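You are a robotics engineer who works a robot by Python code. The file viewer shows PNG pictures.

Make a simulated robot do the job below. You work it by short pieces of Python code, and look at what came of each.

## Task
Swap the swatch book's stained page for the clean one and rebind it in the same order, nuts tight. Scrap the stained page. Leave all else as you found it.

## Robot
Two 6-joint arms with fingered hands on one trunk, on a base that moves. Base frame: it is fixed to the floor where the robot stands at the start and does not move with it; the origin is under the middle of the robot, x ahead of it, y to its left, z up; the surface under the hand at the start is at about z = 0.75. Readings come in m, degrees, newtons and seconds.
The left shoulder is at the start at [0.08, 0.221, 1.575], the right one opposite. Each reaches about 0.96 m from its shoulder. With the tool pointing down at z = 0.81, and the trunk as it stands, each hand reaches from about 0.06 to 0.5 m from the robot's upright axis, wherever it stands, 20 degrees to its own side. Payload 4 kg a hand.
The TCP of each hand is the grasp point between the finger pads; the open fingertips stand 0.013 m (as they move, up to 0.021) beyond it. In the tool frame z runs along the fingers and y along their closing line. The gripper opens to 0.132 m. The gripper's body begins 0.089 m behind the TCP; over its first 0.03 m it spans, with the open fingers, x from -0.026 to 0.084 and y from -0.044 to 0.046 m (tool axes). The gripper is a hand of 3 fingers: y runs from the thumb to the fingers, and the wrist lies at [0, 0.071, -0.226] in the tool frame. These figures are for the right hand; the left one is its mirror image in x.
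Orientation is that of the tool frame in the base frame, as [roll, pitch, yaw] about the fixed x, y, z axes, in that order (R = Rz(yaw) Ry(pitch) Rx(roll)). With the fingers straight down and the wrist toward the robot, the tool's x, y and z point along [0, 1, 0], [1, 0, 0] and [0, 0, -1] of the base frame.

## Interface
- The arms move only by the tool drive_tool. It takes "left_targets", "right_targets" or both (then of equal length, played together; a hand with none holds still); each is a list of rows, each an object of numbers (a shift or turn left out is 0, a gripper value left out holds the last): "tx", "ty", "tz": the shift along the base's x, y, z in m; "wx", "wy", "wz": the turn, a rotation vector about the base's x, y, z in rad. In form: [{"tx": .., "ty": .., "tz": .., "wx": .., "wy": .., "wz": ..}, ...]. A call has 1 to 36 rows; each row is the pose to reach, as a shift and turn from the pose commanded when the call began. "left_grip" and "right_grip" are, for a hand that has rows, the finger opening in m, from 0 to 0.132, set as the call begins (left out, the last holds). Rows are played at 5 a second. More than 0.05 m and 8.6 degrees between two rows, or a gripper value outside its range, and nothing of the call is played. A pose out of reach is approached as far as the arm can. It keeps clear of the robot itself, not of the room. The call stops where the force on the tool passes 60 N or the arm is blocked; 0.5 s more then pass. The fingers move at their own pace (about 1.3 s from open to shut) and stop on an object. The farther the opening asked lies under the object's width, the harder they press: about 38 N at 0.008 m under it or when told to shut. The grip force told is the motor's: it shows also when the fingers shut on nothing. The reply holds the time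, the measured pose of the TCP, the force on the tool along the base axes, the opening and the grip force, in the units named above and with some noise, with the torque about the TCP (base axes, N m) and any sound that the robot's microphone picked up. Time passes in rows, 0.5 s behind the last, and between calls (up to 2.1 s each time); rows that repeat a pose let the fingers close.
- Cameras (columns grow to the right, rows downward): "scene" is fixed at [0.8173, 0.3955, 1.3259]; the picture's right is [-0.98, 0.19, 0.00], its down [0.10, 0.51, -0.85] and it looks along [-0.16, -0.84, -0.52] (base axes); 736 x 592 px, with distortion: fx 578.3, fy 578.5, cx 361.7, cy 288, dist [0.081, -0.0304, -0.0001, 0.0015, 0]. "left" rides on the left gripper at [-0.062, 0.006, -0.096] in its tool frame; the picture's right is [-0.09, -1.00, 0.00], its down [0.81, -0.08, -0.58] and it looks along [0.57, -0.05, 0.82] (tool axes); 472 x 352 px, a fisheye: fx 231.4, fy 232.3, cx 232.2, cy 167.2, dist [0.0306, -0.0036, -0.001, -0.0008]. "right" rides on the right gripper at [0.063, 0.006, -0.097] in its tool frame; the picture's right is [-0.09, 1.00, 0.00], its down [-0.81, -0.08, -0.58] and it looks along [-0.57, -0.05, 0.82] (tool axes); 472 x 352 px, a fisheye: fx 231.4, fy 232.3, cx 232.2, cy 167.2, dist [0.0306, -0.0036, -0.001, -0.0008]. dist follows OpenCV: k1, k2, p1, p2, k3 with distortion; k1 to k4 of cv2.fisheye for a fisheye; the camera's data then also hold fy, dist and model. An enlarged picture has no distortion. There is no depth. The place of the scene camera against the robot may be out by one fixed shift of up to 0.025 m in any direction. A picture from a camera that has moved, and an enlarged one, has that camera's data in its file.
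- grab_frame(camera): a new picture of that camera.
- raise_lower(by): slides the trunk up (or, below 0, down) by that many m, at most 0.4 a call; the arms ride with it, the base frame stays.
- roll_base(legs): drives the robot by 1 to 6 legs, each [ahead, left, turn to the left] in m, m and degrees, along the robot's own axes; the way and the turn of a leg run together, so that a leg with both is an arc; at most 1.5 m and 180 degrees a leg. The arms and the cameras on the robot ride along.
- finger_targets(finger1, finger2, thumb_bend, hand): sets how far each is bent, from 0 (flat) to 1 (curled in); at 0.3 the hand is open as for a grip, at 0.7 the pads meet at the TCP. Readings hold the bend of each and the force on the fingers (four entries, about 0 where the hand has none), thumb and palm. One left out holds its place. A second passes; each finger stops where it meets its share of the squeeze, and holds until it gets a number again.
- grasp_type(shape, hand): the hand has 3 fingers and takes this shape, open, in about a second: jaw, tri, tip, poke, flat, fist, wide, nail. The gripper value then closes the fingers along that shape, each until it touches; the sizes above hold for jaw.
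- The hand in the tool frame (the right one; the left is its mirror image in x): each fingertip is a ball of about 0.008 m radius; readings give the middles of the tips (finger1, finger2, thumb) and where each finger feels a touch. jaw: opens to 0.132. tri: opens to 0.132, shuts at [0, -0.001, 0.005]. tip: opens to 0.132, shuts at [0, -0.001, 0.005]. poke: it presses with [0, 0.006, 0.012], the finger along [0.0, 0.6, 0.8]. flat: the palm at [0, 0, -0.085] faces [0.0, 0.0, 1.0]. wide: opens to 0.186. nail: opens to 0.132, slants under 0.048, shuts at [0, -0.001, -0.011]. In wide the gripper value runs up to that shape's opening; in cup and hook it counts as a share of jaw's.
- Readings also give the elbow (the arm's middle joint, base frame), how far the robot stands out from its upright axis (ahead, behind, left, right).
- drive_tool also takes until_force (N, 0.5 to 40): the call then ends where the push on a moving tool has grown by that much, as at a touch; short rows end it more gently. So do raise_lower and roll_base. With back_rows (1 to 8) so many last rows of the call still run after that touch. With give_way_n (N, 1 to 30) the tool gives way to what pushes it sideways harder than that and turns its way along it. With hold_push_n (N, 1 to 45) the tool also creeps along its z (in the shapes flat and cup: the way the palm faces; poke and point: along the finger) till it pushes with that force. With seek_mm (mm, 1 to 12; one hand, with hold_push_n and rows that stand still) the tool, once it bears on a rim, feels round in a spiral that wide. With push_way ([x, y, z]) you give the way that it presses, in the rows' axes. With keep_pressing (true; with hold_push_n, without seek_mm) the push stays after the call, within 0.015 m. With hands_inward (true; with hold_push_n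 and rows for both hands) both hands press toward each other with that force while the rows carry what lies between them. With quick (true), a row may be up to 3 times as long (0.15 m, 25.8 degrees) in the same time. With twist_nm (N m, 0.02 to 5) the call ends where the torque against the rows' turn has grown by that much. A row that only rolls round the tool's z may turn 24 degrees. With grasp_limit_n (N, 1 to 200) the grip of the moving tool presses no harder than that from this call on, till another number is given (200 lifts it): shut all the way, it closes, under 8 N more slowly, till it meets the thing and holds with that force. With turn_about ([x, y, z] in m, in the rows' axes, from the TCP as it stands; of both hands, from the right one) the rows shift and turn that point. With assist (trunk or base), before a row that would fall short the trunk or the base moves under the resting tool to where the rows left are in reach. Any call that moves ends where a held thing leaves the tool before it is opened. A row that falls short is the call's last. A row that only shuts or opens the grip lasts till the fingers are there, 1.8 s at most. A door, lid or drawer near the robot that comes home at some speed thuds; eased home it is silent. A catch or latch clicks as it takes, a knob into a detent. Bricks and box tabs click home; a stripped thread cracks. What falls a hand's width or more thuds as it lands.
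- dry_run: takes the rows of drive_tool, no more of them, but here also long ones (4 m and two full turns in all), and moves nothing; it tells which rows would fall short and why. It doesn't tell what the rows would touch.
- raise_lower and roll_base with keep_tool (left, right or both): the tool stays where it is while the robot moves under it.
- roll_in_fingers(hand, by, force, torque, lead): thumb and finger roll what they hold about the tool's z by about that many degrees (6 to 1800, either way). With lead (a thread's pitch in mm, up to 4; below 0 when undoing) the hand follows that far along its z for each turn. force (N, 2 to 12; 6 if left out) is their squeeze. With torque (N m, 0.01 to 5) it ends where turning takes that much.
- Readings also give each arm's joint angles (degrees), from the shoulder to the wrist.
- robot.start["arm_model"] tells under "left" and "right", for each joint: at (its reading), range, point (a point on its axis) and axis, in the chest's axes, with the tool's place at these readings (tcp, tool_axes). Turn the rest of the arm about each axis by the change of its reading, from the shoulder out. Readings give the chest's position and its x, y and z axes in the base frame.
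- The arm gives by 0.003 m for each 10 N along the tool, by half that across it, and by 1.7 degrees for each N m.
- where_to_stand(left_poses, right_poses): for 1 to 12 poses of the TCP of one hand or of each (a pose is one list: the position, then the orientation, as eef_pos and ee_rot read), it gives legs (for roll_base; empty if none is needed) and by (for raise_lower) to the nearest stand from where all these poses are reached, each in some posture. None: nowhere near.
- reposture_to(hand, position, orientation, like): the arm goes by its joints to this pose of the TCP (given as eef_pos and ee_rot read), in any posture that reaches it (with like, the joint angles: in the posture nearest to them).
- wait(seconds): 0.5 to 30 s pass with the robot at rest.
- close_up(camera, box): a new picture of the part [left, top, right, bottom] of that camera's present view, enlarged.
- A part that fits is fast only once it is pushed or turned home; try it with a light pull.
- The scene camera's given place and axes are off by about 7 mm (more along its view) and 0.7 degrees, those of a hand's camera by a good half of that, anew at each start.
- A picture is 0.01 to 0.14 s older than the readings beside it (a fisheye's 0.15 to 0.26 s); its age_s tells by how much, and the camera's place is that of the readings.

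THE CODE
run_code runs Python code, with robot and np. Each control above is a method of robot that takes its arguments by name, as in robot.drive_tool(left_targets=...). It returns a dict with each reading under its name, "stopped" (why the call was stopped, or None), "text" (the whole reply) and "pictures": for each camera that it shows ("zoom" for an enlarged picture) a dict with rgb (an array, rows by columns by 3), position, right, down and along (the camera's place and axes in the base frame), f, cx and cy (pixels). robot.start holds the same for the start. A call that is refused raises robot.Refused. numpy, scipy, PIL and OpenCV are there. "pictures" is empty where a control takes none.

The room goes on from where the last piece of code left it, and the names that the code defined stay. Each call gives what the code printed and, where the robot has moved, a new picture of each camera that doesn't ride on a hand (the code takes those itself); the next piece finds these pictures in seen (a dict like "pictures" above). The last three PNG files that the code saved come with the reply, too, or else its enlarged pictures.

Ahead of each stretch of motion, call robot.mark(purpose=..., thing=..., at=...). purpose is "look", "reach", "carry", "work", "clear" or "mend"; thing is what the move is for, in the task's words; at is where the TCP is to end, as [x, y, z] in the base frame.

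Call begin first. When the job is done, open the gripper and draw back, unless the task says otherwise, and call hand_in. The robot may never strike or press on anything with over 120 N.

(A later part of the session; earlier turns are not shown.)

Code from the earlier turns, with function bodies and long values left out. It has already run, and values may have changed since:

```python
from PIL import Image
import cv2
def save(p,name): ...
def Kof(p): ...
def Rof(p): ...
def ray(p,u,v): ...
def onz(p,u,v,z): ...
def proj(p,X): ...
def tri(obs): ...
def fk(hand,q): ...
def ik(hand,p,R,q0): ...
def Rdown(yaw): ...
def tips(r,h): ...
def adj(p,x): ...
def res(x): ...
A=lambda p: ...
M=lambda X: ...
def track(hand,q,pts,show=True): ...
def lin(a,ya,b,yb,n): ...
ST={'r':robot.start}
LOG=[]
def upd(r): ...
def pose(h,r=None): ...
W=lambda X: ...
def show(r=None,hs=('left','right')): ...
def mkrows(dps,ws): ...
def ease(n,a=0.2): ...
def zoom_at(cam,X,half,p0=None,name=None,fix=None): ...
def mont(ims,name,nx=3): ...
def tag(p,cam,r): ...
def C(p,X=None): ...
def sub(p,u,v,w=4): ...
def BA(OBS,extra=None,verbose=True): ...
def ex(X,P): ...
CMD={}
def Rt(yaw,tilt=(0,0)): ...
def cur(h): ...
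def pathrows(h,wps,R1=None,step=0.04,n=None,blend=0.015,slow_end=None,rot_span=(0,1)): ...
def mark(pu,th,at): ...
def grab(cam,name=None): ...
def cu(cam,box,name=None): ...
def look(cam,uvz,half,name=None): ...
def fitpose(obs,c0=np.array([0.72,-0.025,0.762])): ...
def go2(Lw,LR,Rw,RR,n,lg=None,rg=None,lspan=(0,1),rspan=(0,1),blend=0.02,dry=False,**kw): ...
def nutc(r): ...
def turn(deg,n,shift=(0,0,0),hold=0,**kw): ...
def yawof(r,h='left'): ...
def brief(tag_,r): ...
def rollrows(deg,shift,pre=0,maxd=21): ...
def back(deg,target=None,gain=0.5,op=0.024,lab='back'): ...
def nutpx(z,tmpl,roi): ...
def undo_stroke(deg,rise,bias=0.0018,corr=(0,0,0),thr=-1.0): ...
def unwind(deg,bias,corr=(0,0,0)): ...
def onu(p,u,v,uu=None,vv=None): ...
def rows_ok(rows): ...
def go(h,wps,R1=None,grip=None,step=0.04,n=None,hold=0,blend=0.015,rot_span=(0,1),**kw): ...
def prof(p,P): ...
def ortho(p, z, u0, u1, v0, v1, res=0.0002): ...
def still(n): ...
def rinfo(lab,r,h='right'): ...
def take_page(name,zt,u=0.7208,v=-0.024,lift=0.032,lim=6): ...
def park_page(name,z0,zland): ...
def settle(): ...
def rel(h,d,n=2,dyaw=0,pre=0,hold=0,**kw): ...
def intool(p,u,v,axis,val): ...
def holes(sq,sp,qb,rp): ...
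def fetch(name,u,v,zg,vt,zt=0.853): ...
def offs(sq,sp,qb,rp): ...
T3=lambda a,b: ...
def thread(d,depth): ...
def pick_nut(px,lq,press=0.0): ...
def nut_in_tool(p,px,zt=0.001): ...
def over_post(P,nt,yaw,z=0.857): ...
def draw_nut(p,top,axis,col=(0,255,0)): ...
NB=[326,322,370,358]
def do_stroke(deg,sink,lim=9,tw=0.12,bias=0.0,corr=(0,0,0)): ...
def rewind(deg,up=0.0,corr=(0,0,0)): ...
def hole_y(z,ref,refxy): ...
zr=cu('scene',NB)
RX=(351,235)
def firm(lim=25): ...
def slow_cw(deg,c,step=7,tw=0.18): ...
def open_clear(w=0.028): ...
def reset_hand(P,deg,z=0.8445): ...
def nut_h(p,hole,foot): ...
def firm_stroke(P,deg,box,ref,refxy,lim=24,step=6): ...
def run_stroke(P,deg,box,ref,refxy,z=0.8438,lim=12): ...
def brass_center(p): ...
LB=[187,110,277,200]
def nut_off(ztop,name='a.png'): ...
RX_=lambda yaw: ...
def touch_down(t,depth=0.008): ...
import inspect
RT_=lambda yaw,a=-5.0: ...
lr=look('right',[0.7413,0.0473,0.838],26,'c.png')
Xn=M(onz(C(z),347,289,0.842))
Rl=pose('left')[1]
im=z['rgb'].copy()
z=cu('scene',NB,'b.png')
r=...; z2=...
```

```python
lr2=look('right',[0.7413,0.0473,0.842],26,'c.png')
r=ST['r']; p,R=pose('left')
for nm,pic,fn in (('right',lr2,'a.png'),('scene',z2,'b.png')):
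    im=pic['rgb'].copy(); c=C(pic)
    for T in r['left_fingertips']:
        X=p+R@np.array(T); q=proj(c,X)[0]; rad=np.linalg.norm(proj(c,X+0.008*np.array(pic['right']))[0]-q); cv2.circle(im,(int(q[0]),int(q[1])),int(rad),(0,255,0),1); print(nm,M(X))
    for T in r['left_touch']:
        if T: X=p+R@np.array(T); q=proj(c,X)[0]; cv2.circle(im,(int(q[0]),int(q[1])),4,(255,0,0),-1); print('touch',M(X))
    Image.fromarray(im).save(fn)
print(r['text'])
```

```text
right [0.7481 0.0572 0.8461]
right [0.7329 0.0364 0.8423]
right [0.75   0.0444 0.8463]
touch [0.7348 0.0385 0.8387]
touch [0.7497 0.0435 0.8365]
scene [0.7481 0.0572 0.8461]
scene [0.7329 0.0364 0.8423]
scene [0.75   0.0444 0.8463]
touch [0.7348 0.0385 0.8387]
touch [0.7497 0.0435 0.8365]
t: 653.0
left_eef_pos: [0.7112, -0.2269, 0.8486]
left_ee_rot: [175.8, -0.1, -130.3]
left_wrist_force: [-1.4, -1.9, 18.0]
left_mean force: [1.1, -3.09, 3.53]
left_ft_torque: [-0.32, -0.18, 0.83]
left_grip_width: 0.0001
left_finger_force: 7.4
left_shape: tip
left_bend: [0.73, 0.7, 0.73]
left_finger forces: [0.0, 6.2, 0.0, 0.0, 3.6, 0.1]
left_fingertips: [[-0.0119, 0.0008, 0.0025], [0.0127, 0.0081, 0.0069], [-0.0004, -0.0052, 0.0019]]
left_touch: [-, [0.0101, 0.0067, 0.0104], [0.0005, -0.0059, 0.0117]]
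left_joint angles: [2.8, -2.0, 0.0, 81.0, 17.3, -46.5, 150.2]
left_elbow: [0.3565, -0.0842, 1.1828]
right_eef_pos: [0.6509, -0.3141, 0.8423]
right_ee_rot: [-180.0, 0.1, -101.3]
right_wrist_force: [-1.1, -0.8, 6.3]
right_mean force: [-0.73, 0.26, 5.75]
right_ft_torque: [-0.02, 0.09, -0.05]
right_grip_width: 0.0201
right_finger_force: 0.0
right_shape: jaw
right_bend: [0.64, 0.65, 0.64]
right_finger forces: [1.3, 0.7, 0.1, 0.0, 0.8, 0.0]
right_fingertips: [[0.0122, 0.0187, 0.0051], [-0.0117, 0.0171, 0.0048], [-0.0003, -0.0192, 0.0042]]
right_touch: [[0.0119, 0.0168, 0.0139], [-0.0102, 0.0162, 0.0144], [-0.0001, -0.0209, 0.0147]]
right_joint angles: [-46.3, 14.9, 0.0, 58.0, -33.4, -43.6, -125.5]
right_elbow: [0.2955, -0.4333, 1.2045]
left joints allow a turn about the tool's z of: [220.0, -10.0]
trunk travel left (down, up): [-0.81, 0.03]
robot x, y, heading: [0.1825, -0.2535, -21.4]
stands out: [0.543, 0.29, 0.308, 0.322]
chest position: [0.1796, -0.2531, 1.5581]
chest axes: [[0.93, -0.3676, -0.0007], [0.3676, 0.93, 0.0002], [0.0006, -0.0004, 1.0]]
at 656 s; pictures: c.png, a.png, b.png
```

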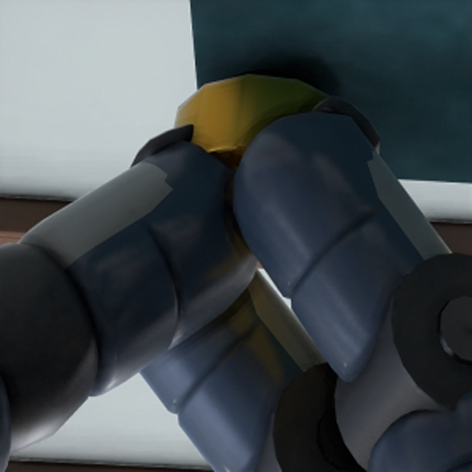

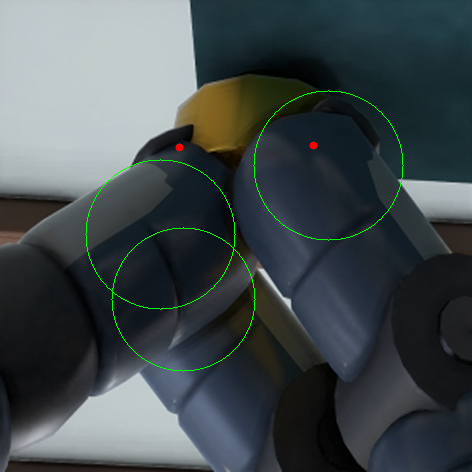

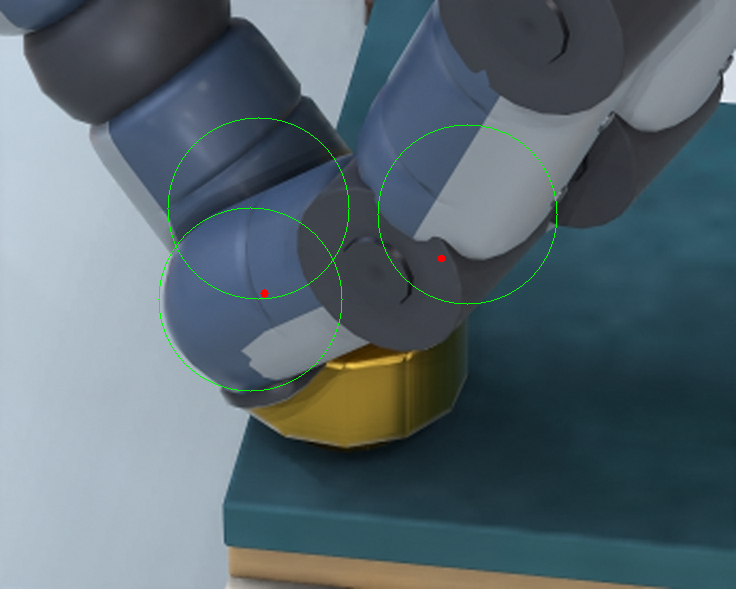

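```python
r=settle(); print(r['text'][:900])
lr3=look('right',[0.7413,0.0473,0.842],26,'a.png'); z3=cu('scene',NB,'b.png')
for L in LOG[-8:]: print(L['t'],L.get('left_ft_torque'),L.get('left_wrist_force'),L.get('left_mean force'))
```

```text
t: 658.8
left_eef_pos: [0.7097, -0.226, 0.8489]
left_ee_rot: [175.3, 0.0, -130.0]
left_wrist_force: [-0.3, -4.5, 12.3]
left_mean force: [-1.08, -4.62, 15.64]
left_ft_torque: [-0.01, 0.09, 0.42]
left_grip_width: 0.0001
left_finger_force: 8.0
left_shape: tip
left_bend: [0.74, 0.71, 0.71]
left_finger forces: [0.1, 0.1, 0.0, 0.0, 0.1, 0.0]
left_fingertips: [[-0.0114, -0.0002, 0.0013], [0.0126, 0.0059, 0.0049], [0.0003, -0.0049, 0.0033]]
left_joint angles: [2.6, -1.7, 0.0, 80.8, 16.5, -47.0, 151.1]
left_elbow: [0.359, -0.0865, 1.1798]
right_eef_pos: [0.6508, -0.3146, 0.8423]
right_ee_rot: [-180.0, 0.1, -101.3]
right_wrist_force: [-1.7, 0.3, 5.8]
right_mean force: [-0.74, -0.51, 5.68]
right_ft_torque: [0.0, 0.03, -0.02]
right_grip_width: 0.0201
right_finger_force: 0.1
right_shape: jaw
right_bend: [0.64, 0.65, 0.64]
right_finger forces: [0.1, 0.0, 0.1, 0.0, 0.1, 0.0]
right_fingertips: [[0.0122,
627.5 [0.01, -0.03, 0.04] [0.6, -0.4, -0.1] [-0.15, 0.12, 0.19]
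629.1 [0.03, 0.09, -0.01] [0.0, 0.4, 4.0] None
636.2 [0.01, 0.1, 0.0] [0.0, 0.7, 1.9] None
641.0 [-0.05, 0.07, 0.02] [0.1, -1.3, 10.6] [1.0, -5.16, 9.86]
645.9 [0.01, -0.02, 0.01] [-0.7, -0.1, 0.7] None
650.2 [0.01, -0.04, 0.01] [-0.5, 0.4, 0.1] None
653.0 [-0.32, -0.18, 0.83] [-1.4, -1.9, 18.0] [1.1, -3.09, 3.53]
658.8 [-0.01, 0.09, 0.42] [-0.3, -4.5, 12.3] [-1.08, -4.62, 15.64]
at 660 s; pictures: scene, a.png, b.png
```

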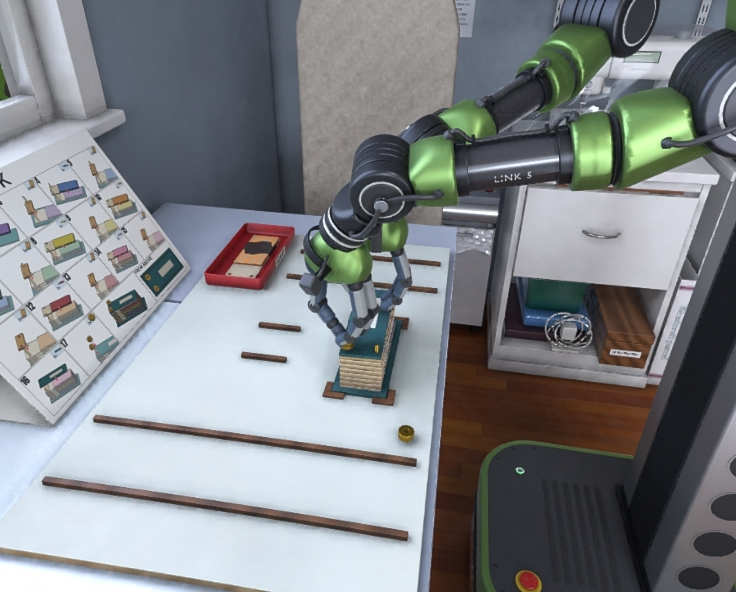

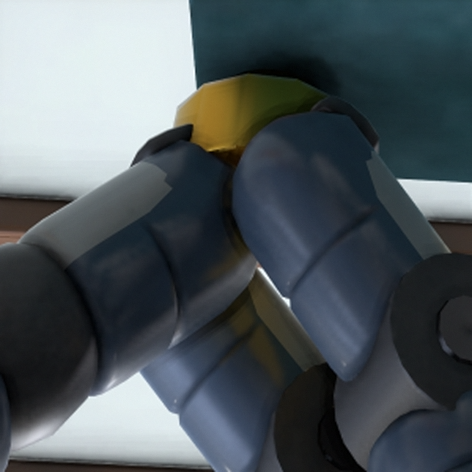

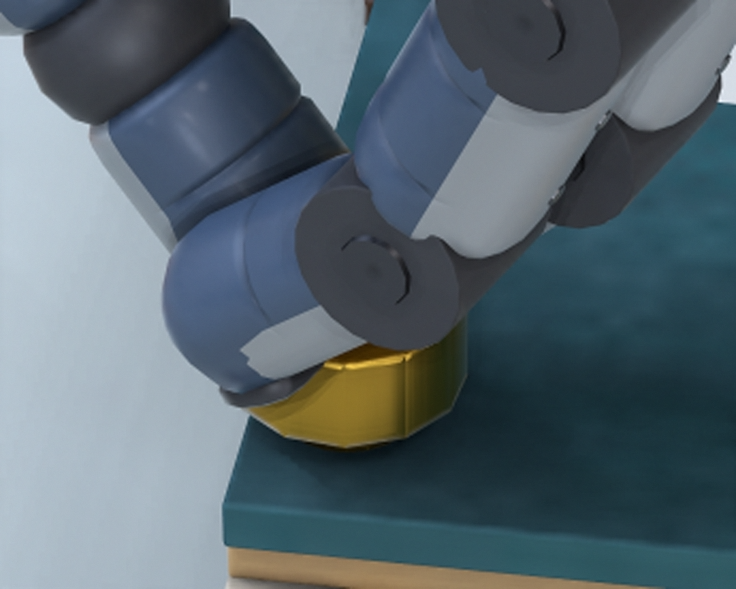

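```python
mark('mend','far nut (fresh grip)',[0.742,0.0475,0.850])
r=upd(robot.drive_tool(left_targets=mkrows([[0,0,0.005],[0,0,0.0075],[0,0,0.0075]],[[0,0,0]]*3),left_grip=0.030,grasp_limit_n=200)); CMD.clear(); rinfo('open',r,'left'); print(r['left_ft_torque'],r['right_wrist_force'])
t=nut_off(0.842,'a.png')
z=cu('scene',NB,'b.png'); print(hole_y(z,zr,RX))
lr=look('right',[0.7413,0.0473,0.838],26,'c.png')
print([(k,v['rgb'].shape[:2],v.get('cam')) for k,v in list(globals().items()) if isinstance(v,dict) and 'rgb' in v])
```

```text
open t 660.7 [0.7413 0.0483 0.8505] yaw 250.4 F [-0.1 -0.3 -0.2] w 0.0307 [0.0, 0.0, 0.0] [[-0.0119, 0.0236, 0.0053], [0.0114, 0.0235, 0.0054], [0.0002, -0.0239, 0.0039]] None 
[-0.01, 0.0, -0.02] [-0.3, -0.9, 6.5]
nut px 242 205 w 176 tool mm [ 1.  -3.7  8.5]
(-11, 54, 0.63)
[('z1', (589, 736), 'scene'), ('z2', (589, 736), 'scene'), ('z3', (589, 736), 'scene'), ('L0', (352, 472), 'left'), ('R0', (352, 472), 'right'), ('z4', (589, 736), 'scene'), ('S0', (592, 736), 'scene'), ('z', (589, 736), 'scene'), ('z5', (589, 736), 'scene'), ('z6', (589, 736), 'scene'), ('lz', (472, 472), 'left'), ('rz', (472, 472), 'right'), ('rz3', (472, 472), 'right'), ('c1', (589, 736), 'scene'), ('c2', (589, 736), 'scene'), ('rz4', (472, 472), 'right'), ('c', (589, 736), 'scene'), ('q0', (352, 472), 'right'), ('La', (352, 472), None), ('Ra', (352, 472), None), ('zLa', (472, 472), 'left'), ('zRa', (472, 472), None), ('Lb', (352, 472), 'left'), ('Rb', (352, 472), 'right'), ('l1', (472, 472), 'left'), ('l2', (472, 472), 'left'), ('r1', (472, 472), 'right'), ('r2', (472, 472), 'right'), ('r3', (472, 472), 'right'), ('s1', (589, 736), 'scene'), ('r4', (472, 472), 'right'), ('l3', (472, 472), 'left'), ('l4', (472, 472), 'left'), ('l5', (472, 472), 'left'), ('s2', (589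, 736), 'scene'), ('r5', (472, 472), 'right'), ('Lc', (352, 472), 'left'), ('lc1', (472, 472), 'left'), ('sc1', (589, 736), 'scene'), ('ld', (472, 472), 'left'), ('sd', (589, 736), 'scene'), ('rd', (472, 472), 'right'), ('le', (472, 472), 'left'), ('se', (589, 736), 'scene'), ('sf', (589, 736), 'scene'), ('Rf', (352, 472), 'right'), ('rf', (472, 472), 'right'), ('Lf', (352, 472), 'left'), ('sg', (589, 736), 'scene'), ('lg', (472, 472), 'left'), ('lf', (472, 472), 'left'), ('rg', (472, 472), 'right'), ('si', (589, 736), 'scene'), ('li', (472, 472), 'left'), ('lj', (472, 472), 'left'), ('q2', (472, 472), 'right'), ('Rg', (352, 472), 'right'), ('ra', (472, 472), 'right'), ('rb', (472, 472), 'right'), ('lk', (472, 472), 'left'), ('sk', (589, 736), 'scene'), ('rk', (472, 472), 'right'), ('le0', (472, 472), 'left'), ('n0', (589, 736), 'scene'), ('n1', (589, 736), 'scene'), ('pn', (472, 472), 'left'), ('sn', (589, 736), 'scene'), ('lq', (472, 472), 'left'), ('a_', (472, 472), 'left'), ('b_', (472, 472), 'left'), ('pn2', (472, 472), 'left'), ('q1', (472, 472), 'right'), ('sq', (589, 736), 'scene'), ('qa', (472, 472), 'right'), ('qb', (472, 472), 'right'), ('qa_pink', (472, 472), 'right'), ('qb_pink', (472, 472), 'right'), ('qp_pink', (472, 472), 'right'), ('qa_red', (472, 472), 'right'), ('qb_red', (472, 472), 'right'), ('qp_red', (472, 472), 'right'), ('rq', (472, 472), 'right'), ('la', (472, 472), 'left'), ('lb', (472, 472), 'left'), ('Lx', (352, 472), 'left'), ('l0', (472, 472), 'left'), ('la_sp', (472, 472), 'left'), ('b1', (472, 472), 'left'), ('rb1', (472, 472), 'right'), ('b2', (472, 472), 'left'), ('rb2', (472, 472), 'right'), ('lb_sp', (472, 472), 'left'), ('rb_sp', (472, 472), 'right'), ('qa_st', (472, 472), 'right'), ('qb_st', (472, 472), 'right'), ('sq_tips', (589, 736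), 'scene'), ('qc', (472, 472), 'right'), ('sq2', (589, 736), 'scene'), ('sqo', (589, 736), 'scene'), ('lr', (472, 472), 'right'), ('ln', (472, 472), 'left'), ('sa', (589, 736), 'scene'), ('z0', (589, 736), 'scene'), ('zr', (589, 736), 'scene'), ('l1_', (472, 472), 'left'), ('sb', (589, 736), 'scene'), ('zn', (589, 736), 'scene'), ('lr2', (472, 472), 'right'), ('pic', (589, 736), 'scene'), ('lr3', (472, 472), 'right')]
at 662 s; pictures: scene, a.png, b.png, c.png
```

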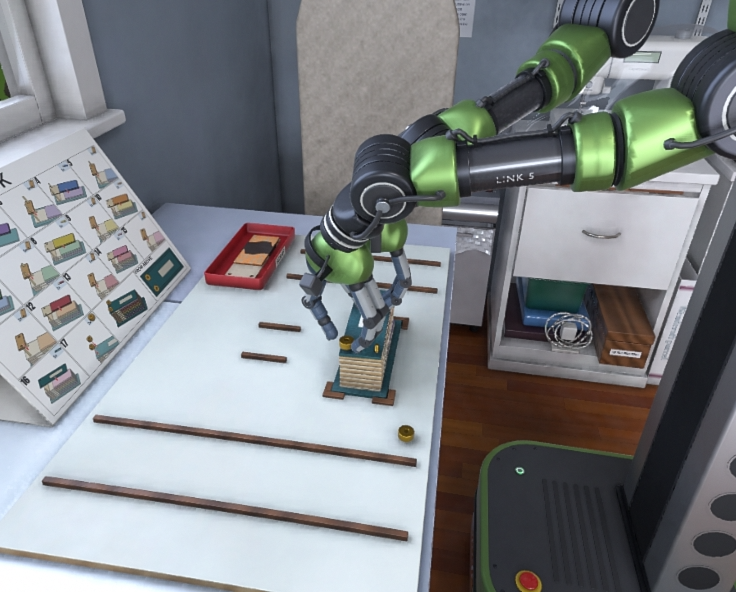

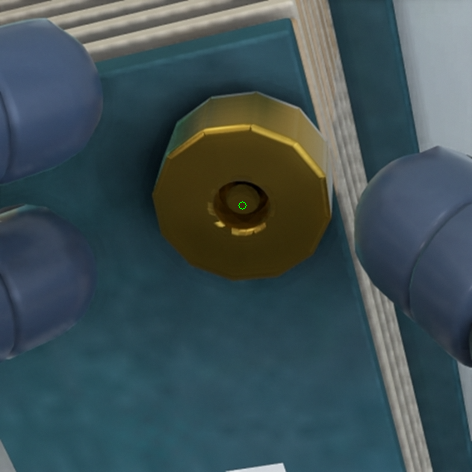

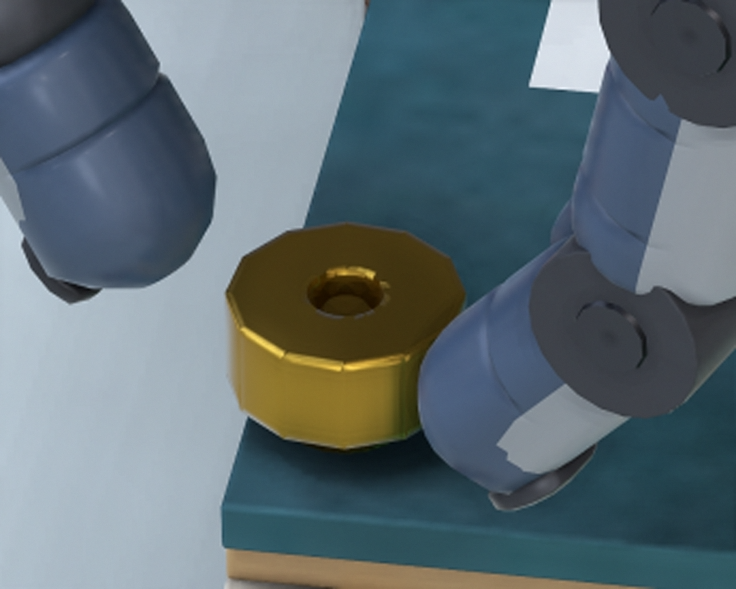

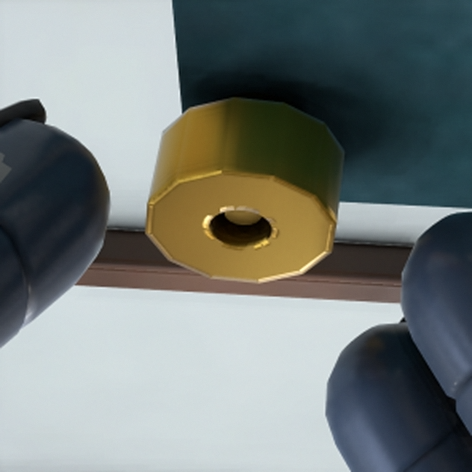

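```python
def sheet(names,fn,cols=3,sz=(490,392)):
    ims=[]
    for n in names:
        im=Image.fromarray(globals()[n]['rgb']).resize(sz); a=np.array(im); cv2.putText(a,n,(5,25),0,0.9,(255,0,0),2); ims.append(a)
    while len(ims)%cols: ims.append(np.zeros_like(ims[0]))
    Image.fromarray(np.vstack([np.hstack(ims[i:i+cols]) for i in range(0,len(ims),cols)])).save(fn)
sheet(['zr','z0','sa','sb','n0','n1'],'a.png'); sheet(['sn','c1','c2','z5','z6','c'],'b.png')
```

```text
at 662 s; pictures: a.png, b.png
```

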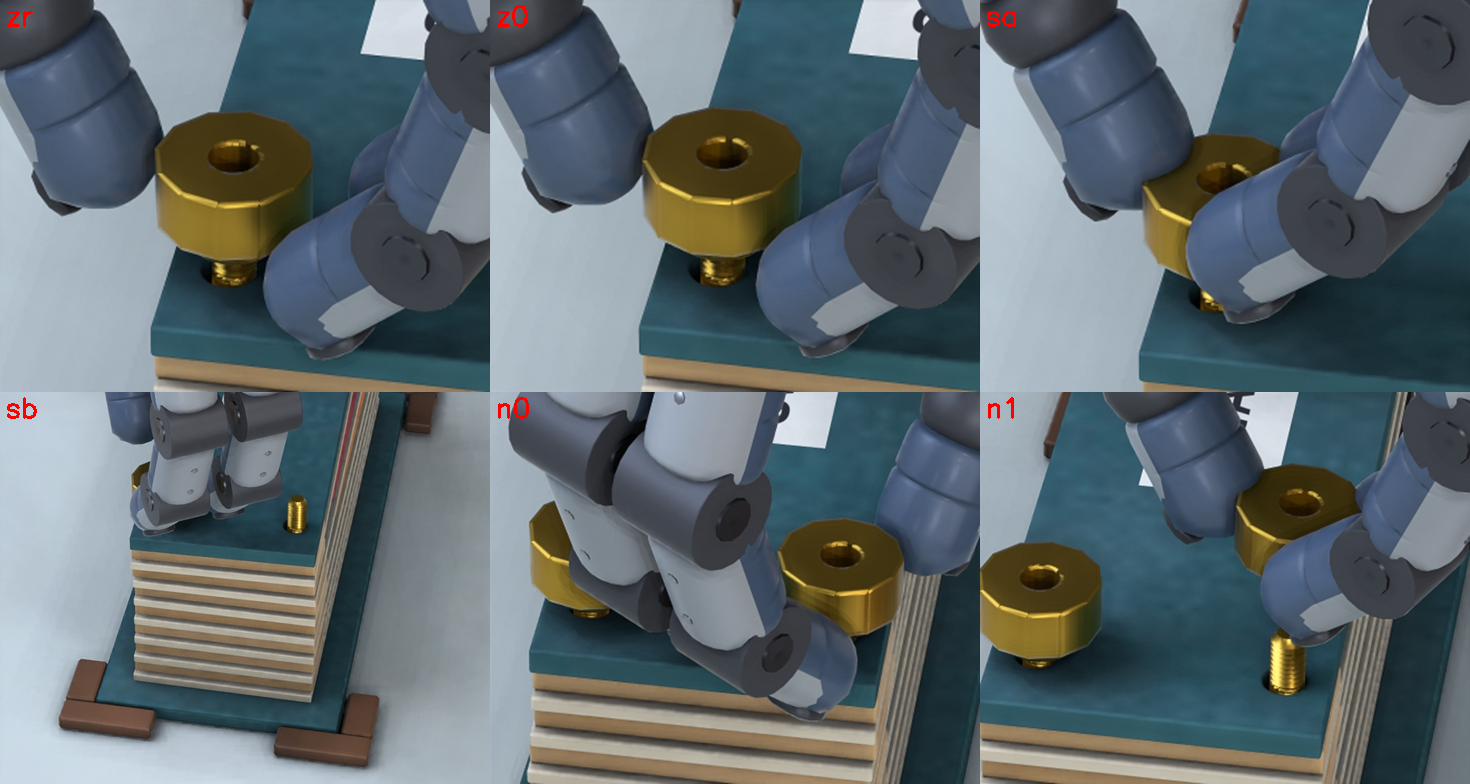

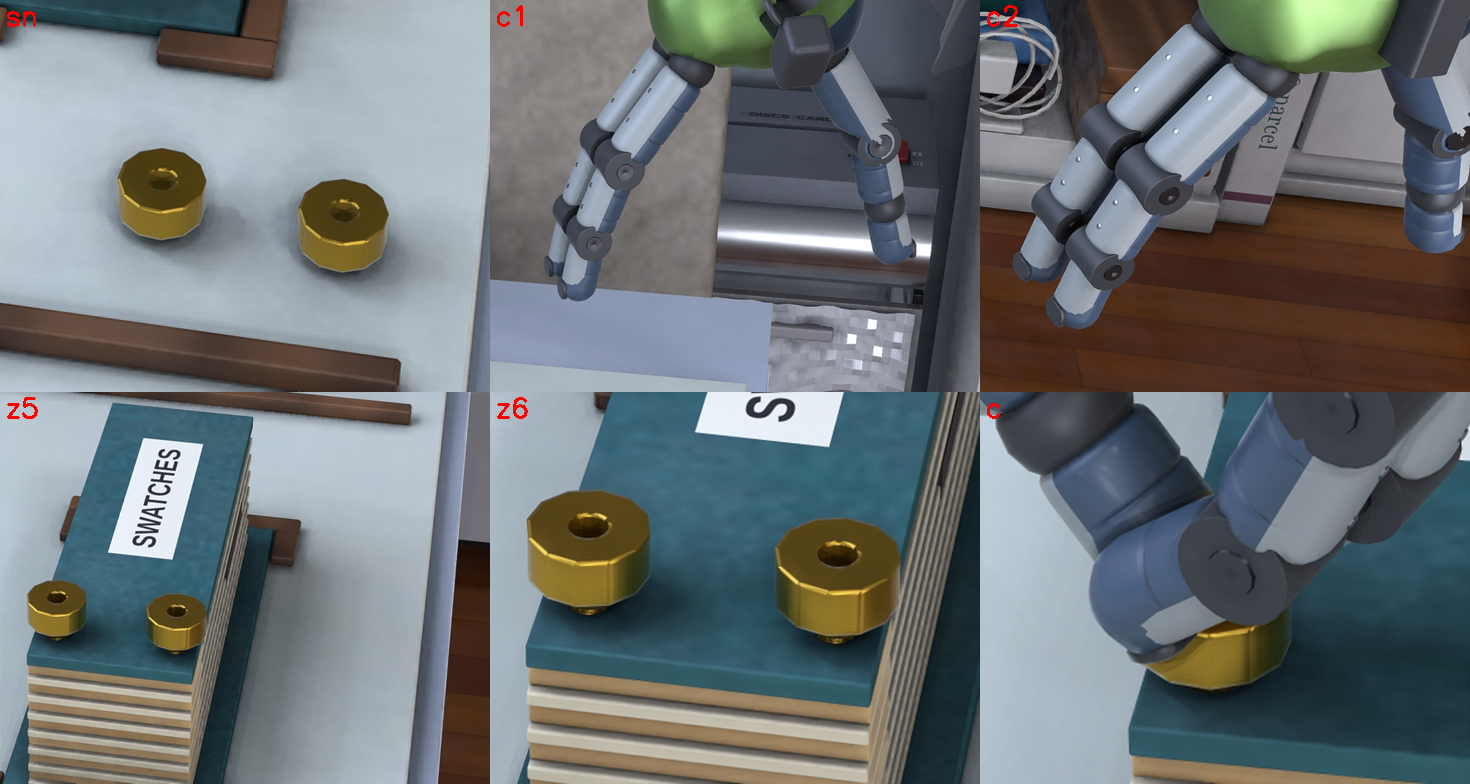

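```python
def brassfrac(p):
    h=cv2.cvtColor(p['rgb'],cv2.COLOR_RGB2HSV); m=(h[...,0]>15)&(h[...,0]<30)&(h[...,1]>150); return m.mean()
L_=[(k,round(brassfrac(v),3)) for k,v in list(globals().items()) if isinstance(v,dict) and 'rgb' in v and v.get('cam') in('right','left') and v['rgb'].shape[0]==472]
names=[k for k,f in L_ if f>0.03]; print(names)
sheet(names[:20],'a.png',cols=5,sz=(300,300))
rn=look('right',[0.647,0.135,0.77],14,'b.png')
sn2=look('scene',[0.647,0.135,0.77],16,'c.png')
```

```text
['zLa', 'l1', 'lc1', 'ld', 'le', 'lf', 'ra', 'rb', 'lk', 'rk', 'le0', 'pn', 'lq', 'a_', 'b_', 'pn2', 'qa_red', 'rq', 'la', 'lb', 'la_sp', 'b1', 'b2', 'rb2', 'rb_sp', 'qa_st', 'lr', 'ln', 'l1_']
at 665 s; pictures: a.png, b.png, c.png
```

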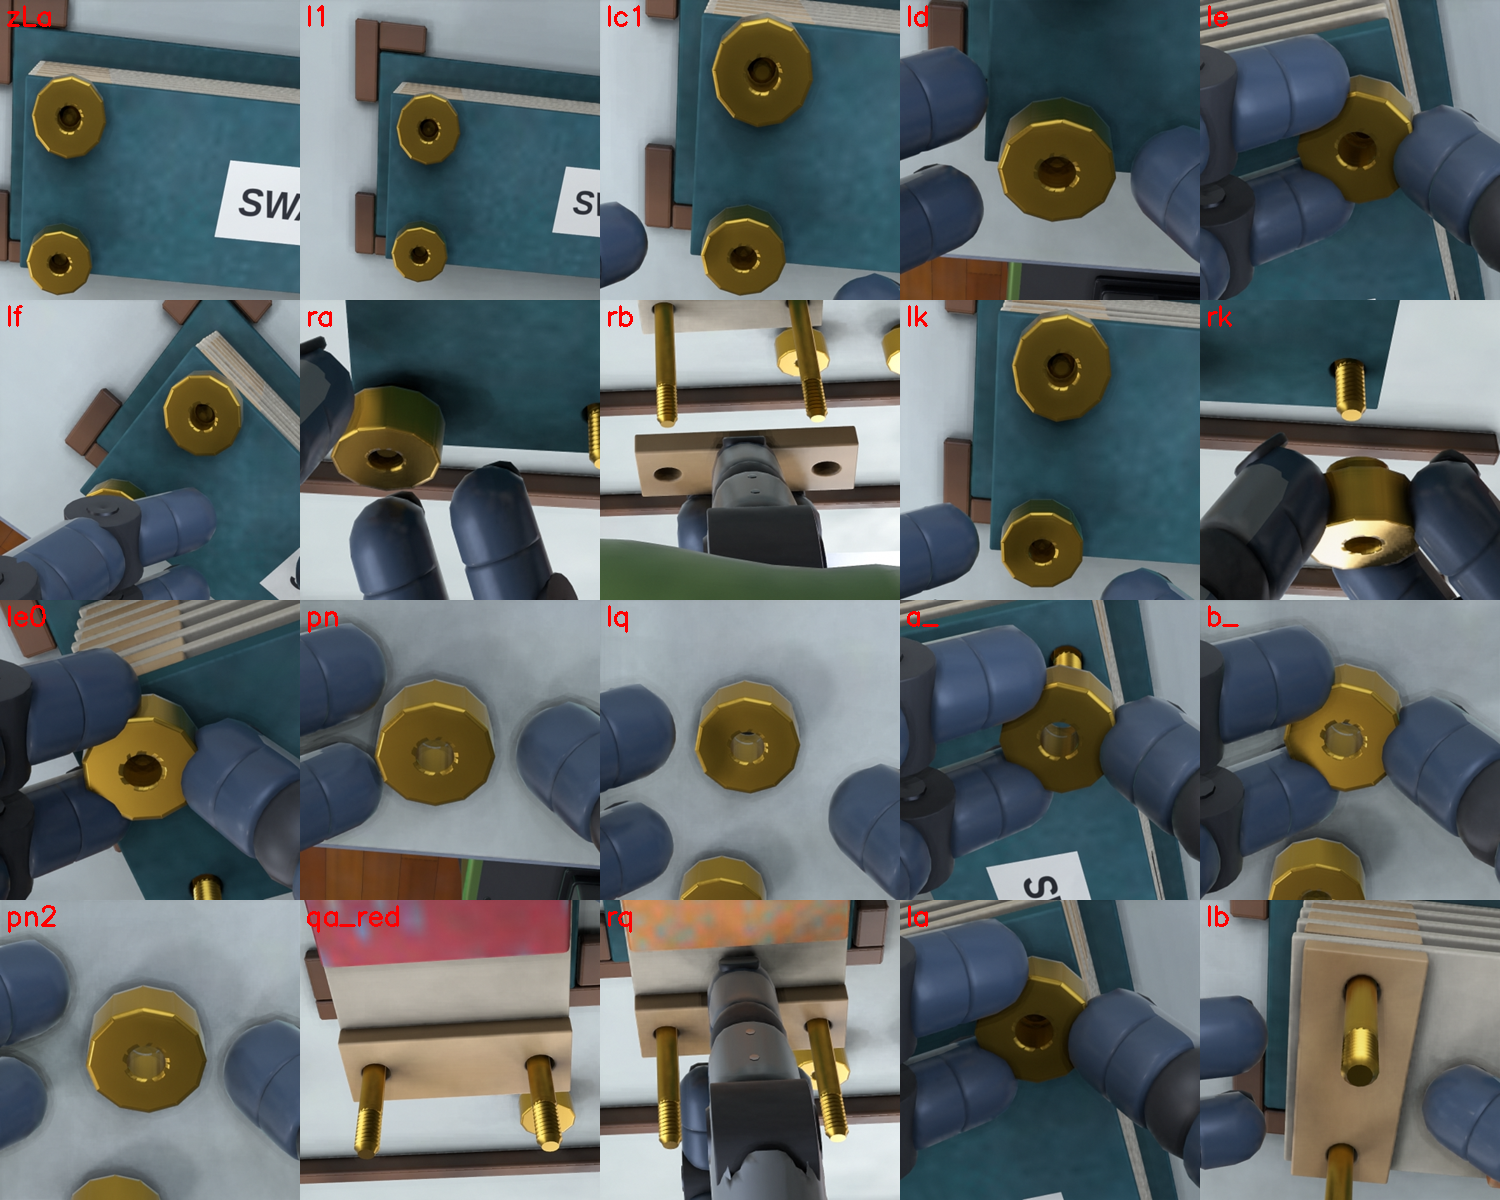

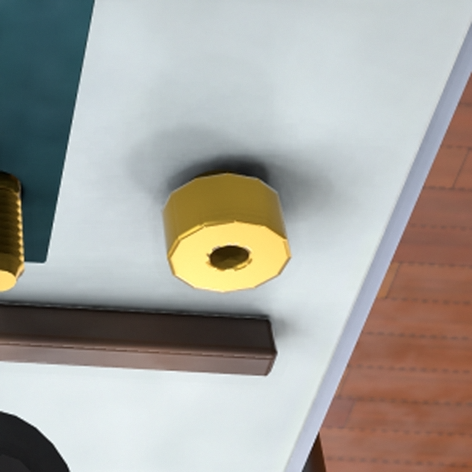

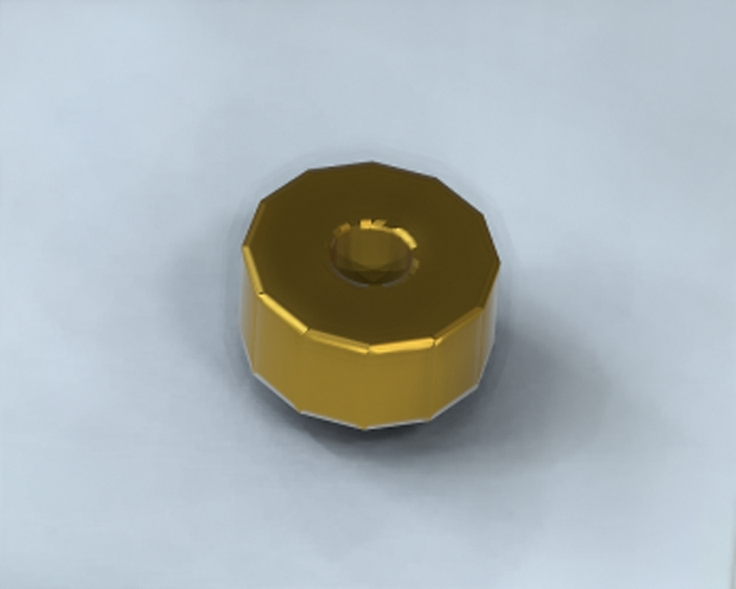

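```python
mark('work','far nut (tighten)',[0.742,0.0475,0.8425])
Rl=pose('left')[1]; d=Rl@np.array([0.0009,-0.0023,0]); d[2]=0
rows=mkrows([d+[0,0,-0.003],d+[0,0,-0.0077]],[[0,0,0]]*2)
r=upd(robot.drive_tool(left_targets=rows)); rinfo('down',r,'left')
t=nut_off(0.842,'a.png'); z=cu('scene',NB,'b.png')
if r['left_wrist_force'][2]<1.5 and abs(t[0])<0.002 and abs(t[1]+0.0005)<0.0018:
    r=upd(robot.drive_tool(left_targets=still(2),left_grip=0.0135)); rinfo('grip',r,'left'); print(nutc(r),r['left_ft_torque'],r['left_mean force'],r['left_finger_force'])
    l0=cu('left',LB,'a.png'); z2=cu('scene',NB,'b.png'); lr=look('right',[0.7413,0.0473,0.838],26,'c.png')
```

```text
down t 665.6 [0.7442 0.0465 0.8415] yaw 250.3 F [-0.9 -0.4 -0.1] w 0.031 [0.0, 0.0, 0.0] [[-0.0119, 0.0236, 0.0053], [0.0114, 0.0235, 0.0054], [0.0002, -0.0239, 0.0039]] None 
nut px 210 221 w 183 tool mm [-1.4  2.5 -0.5]
at 666 s; pictures: scene, a.png, b.png
```

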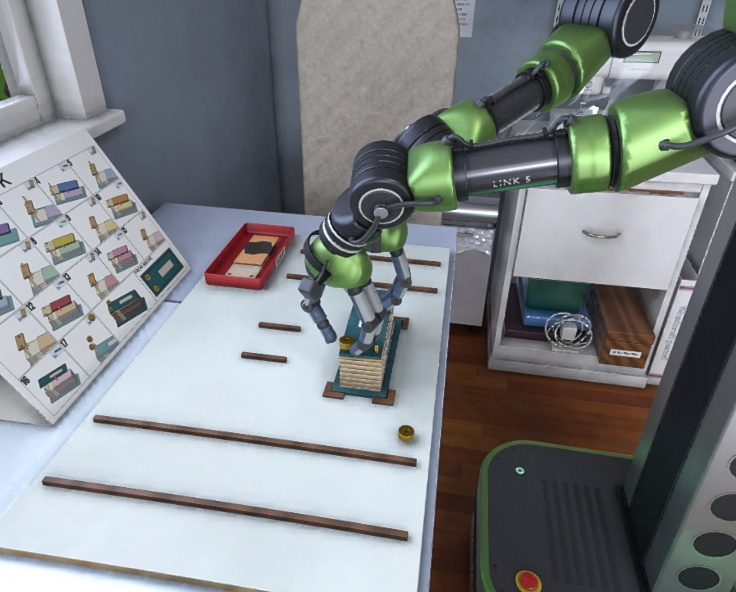

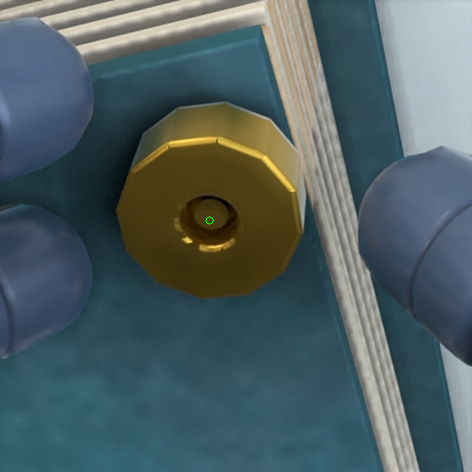

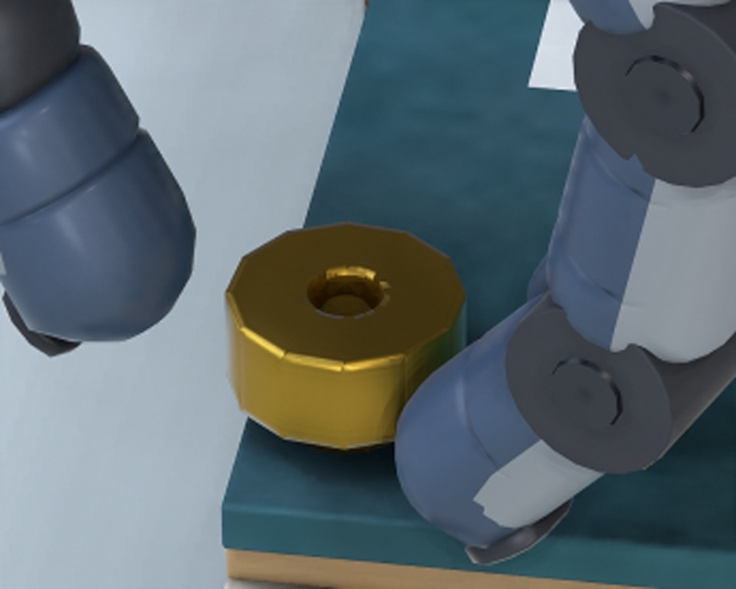

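```python
Rl=pose('left')[1]; d=Rl@np.array([-0.0003,0.0021,0]); d[2]=-0.0007
r=upd(robot.drive_tool(left_targets=mkrows([d,d],[[0,0,0]]*2),left_grip=0.021)); rinfo('centre',r,'left')
t=nut_off(0.842,'a.png'); z=cu('scene',NB,'b.png'); lr=look('right',[0.7413,0.0473,0.838],26,'c.png')
```

```text
centre t 669.4 [0.7425 0.0477 0.8431] yaw 250.3 F [ 1.6 -1.2  1.5] w 0.0221 [0.0, 0.1, 0.0] [[-0.0123, 0.017, 0.0042], [0.0121, 0.016, 0.0055], [-0.0003, -0.017, 0.0029]] None 
nut px 224 228 w 181 tool mm [0.3 0.3 1.1]
at 671 s; pictures: scene, a.png, b.png, c.png
```

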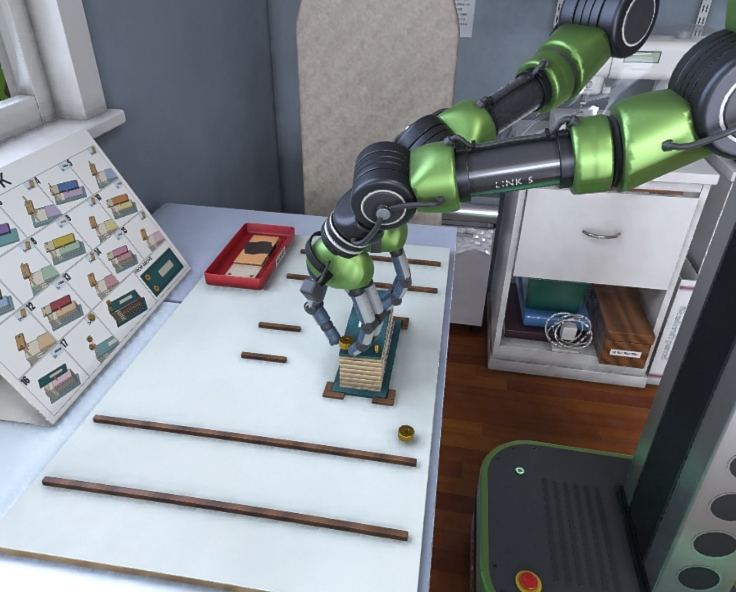

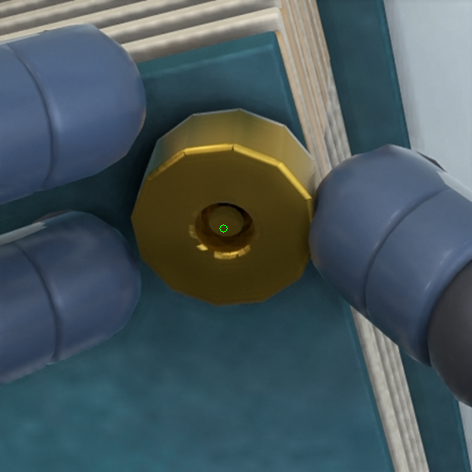

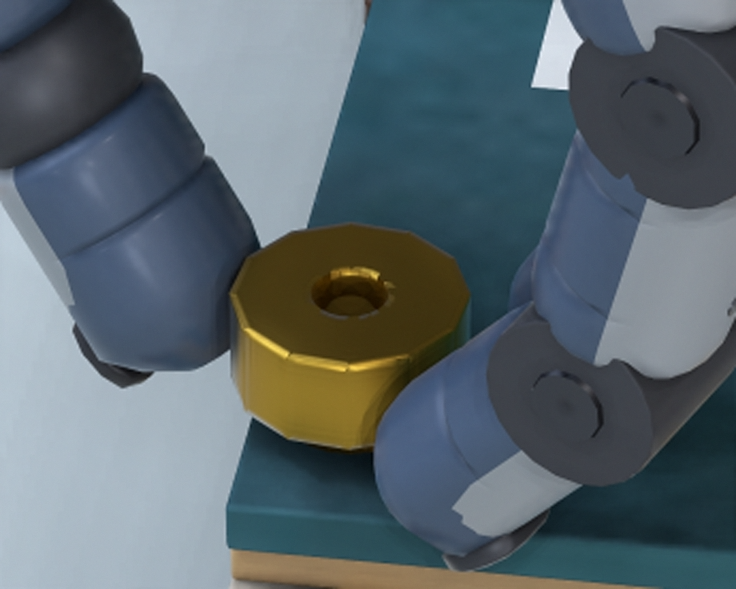

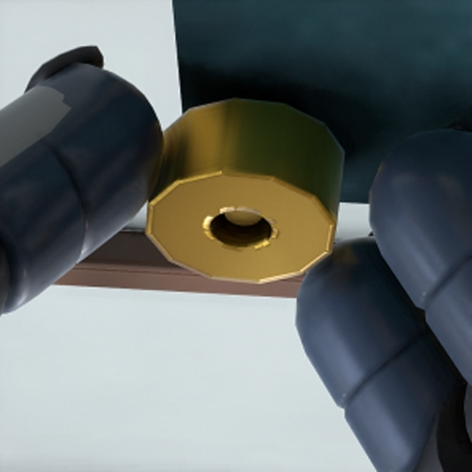

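```python
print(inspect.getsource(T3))
for nm,a,b in (('nut',(350,293),(241,227)),('thumb',(178,288),(90,140)),('f1',(458,468),(362,305)),('f1nail',(460,570),(365,236))):
    print(nm,T3([(z,a),(lr,b)]) if True else '')
r=settle(); rinfo('now',r,'left'); print(r['left_mean force'],r['left_ft_torque'],r['left_finger forces'])
```

```text
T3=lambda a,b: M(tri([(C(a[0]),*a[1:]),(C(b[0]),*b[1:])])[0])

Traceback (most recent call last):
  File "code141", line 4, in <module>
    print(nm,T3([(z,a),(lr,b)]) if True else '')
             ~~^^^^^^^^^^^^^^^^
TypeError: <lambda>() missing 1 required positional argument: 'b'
at 671 s; pictures: none, as the robot has not moved
```

```python
for nm,a,b in (('nut',(350,293),(241,227)),('thumb',(178,288),(90,140)),('f1',(458,468),(362,305)),('cover corner',(227,505),(194,190))):
    print(nm,T3((z,*a),(lr,*b)))
r=settle(); rinfo('now',r,'left'); print(r['left_mean force'],r['left_ft_torque'],r['left_finger forces'])
```

```text
nut [0.7417 0.0463 0.8398]
thumb [0.7586 0.0406 0.8339]
f1 [0.7285 0.0653 0.8369]
cover corner [0.7496 0.0607 0.8262]
now t 673.5 [0.7413 0.0469 0.8427] yaw 250.3 F [-0.1 -0.9  0.7] w 0.0212 [0.1, 0.1, 0.0] [[-0.0127, 0.0177, 0.0054], [0.0123, 0.0186, 0.0045], [0.0007, -0.0201, 0.0041]] None 
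[-0.37, -0.03, 0.12] [0.01, 0.03, 0.02] [0.1, 0.1, 0.0, 0.1, 0.0, 0.0]
at 674 s; pictures: scene
```

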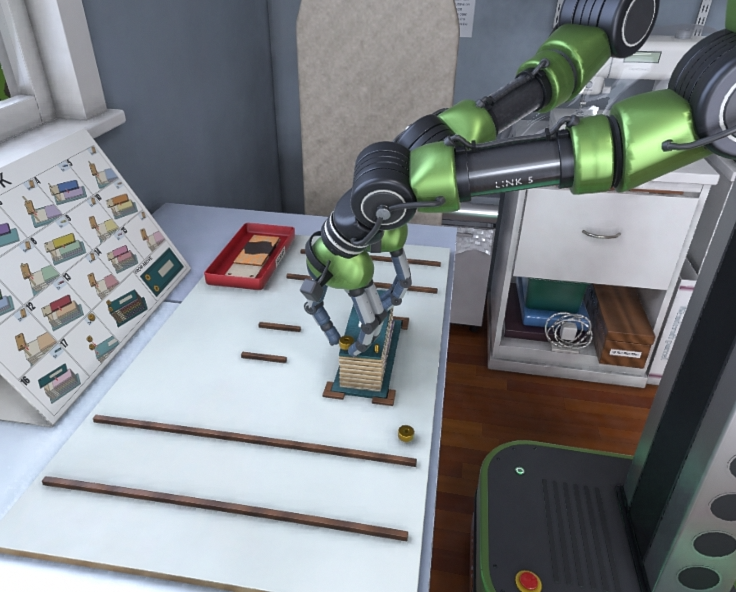

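```python
r=upd(robot.drive_tool(left_targets=still(3),left_grip=0.0135)); rinfo('grip',r,'left'); print(nutc(r),r['left_ft_torque'],r['left_mean force'],r['left_finger_force'])
l0=cu('left',LB,'a.png'); z2=cu('scene',NB,'b.png'); lr=look('right',[0.7413,0.0473,0.838],26,'c.png')
```

```text
grip t 677.7 [0.7422 0.0454 0.8433] yaw 250.6 F [ 0.3 -4.   1.2] w 0.0145 [0.0, 0.0, 0.2] [[-0.0118, 0.0142, 0.0053], [0.0115, 0.013, 0.0039], [0.0005, -0.0165, 0.0031]] None 
(array([-0.0008,  0.0008]), np.float64(0.01733878220204144)) [-0.05, -0.05, 0.11] [1.65, -2.05, 4.65] 2.8
at 679 s; pictures: scene, a.png, b.png, c.png
```

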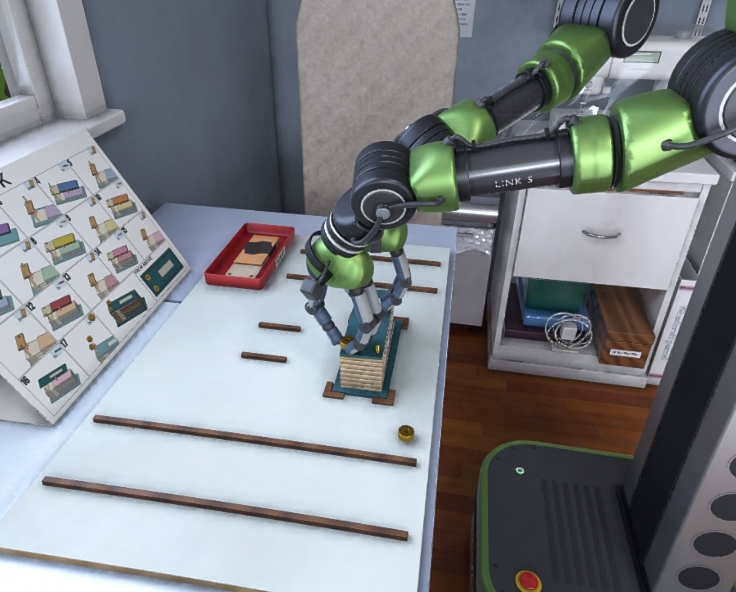

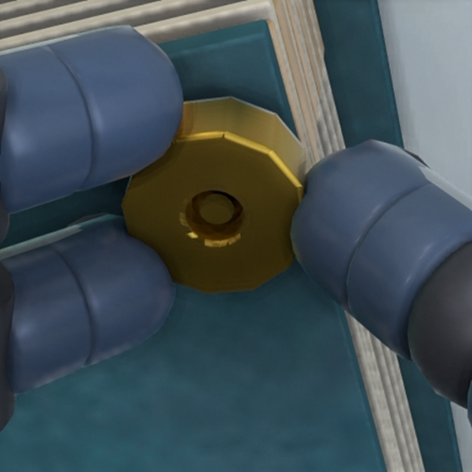

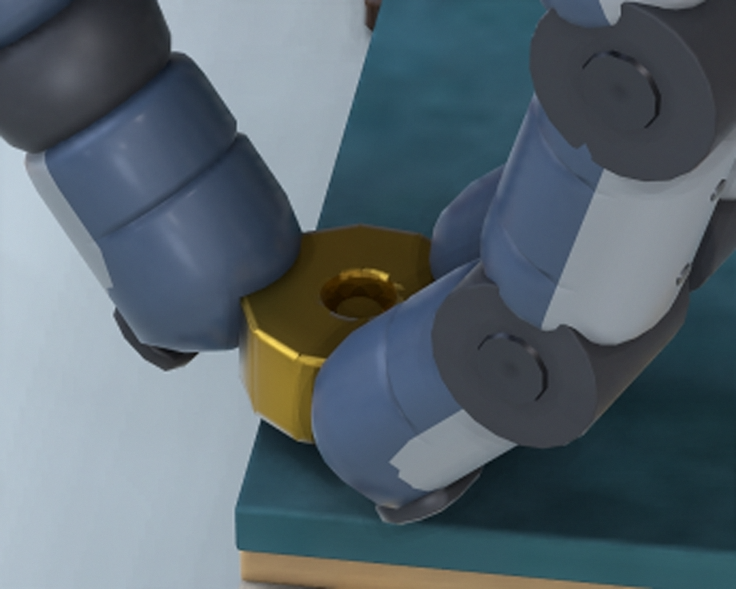

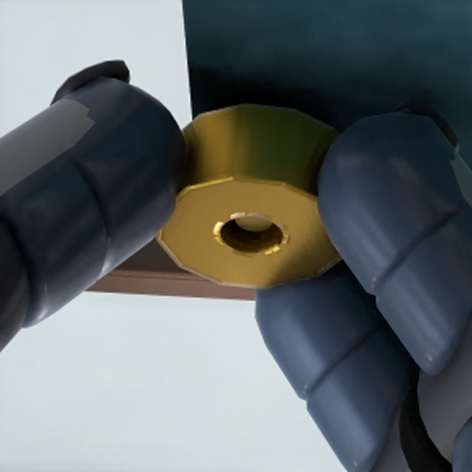

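```python
ims=[]
for k in range(4):
    r=settle(); rinfo('s%d'%k,r,'left'); print('   mean',M(r['left_mean force']).round(1),'T',r['left_ft_torque'],'motor',r['left_finger_force'],'R',r['right_wrist_force'],r['right_finger forces'])
    ims.append(cu('scene',NB))
mont(ims,'a.png',2)
keys=set()
for L in LOG: keys|=set(L.keys())
print(keys-set(LOG[-1].keys()))
```

```text
s0 t 681.8 [0.7423 0.0462 0.8419] yaw 250.4 F [ 0.9 -3.3  1.8] w 0.014 [0.0, 0.0, 0.0] [[-0.0118, 0.0142, 0.0053], [0.0117, 0.0132, 0.0044], [0.0005, -0.0165, 0.0031]] None 
   mean [ 0.8 -4.2  1.8] T [0.05, -0.02, 0.01] motor 1.9 R [-0.5, 0.3, 6.1] [0.1, 0.1, 0.1, 0.0, 0.0, 0.0]
s1 t 682.7 [0.7437 0.0468 0.8428] yaw 250.6 F [ 1.4 -3.6  3.6] w 0.0138 [0.1, 0.0, 0.0] [[-0.0115, 0.013, 0.0047], [0.0113, 0.0119, 0.0044], [-0.0002, -0.0144, 0.0038]] None 
   mean [ 1.3 -4.8  3.9] T [0.04, 0.05, 0.13] motor 3.7 R [0.4, 1.0, 3.8] [0.1, 0.0, 0.1, 0.0, 0.1, 0.0]
s2 t 683.5 [0.742  0.0455 0.8421] yaw 250.5 F [ 1.6 -5.8  2.2] w 0.0139 [0.0, 0.1, 0.1] [[-0.012, 0.0141, 0.005], [0.012, 0.0134, 0.0048], [0.0, -0.0148, 0.004]] None 
   mean [ 1.2 -5.2  2.5] T [-0.08, -0.02, 0.19] motor 1.4 R [-0.7, 1.4, 6.0] [1.3, 0.7, 0.0, 0.0, 0.9, 0.0]
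s3 t 684.3 [0.7428 0.0468 0.8422] yaw 250.3 F [ 1.9 -4.1  1.7] w 0.014 [0.0, 0.0, 0.0] [[-0.0116, 0.0138, 0.0041], [0.0113, 0.014, 0.0051], [-0.0003, -0.016, 0.0045]] None 
   mean [ 1.3 -3.3  1.9] T [-0.08, -0.04, 0.13] motor 3.0 R [-1.3, 0.1, 7.2] [0.1, 0.1, 0.1, 0.1, 0.0, 0.1]
{'right_touch', 'fingers rolled', 'right_still pressing with', 'stopped in row 4 (right hand)', "left joints allow a turn about the tool's z of", 'stopped in row 7 (right hand)', 'stopped in row 3 (left hand)', 'stopped in row 4 (left hand)', 'stopped in row 6 (left hand)', "right joints allow a turn about the tool's z of", 'stopped in row 2 (right hand)', 'stopped in row 8 (left hand)', 'strokes', 'left_touch'}
at 685 s; pictures: scene, a.png
```

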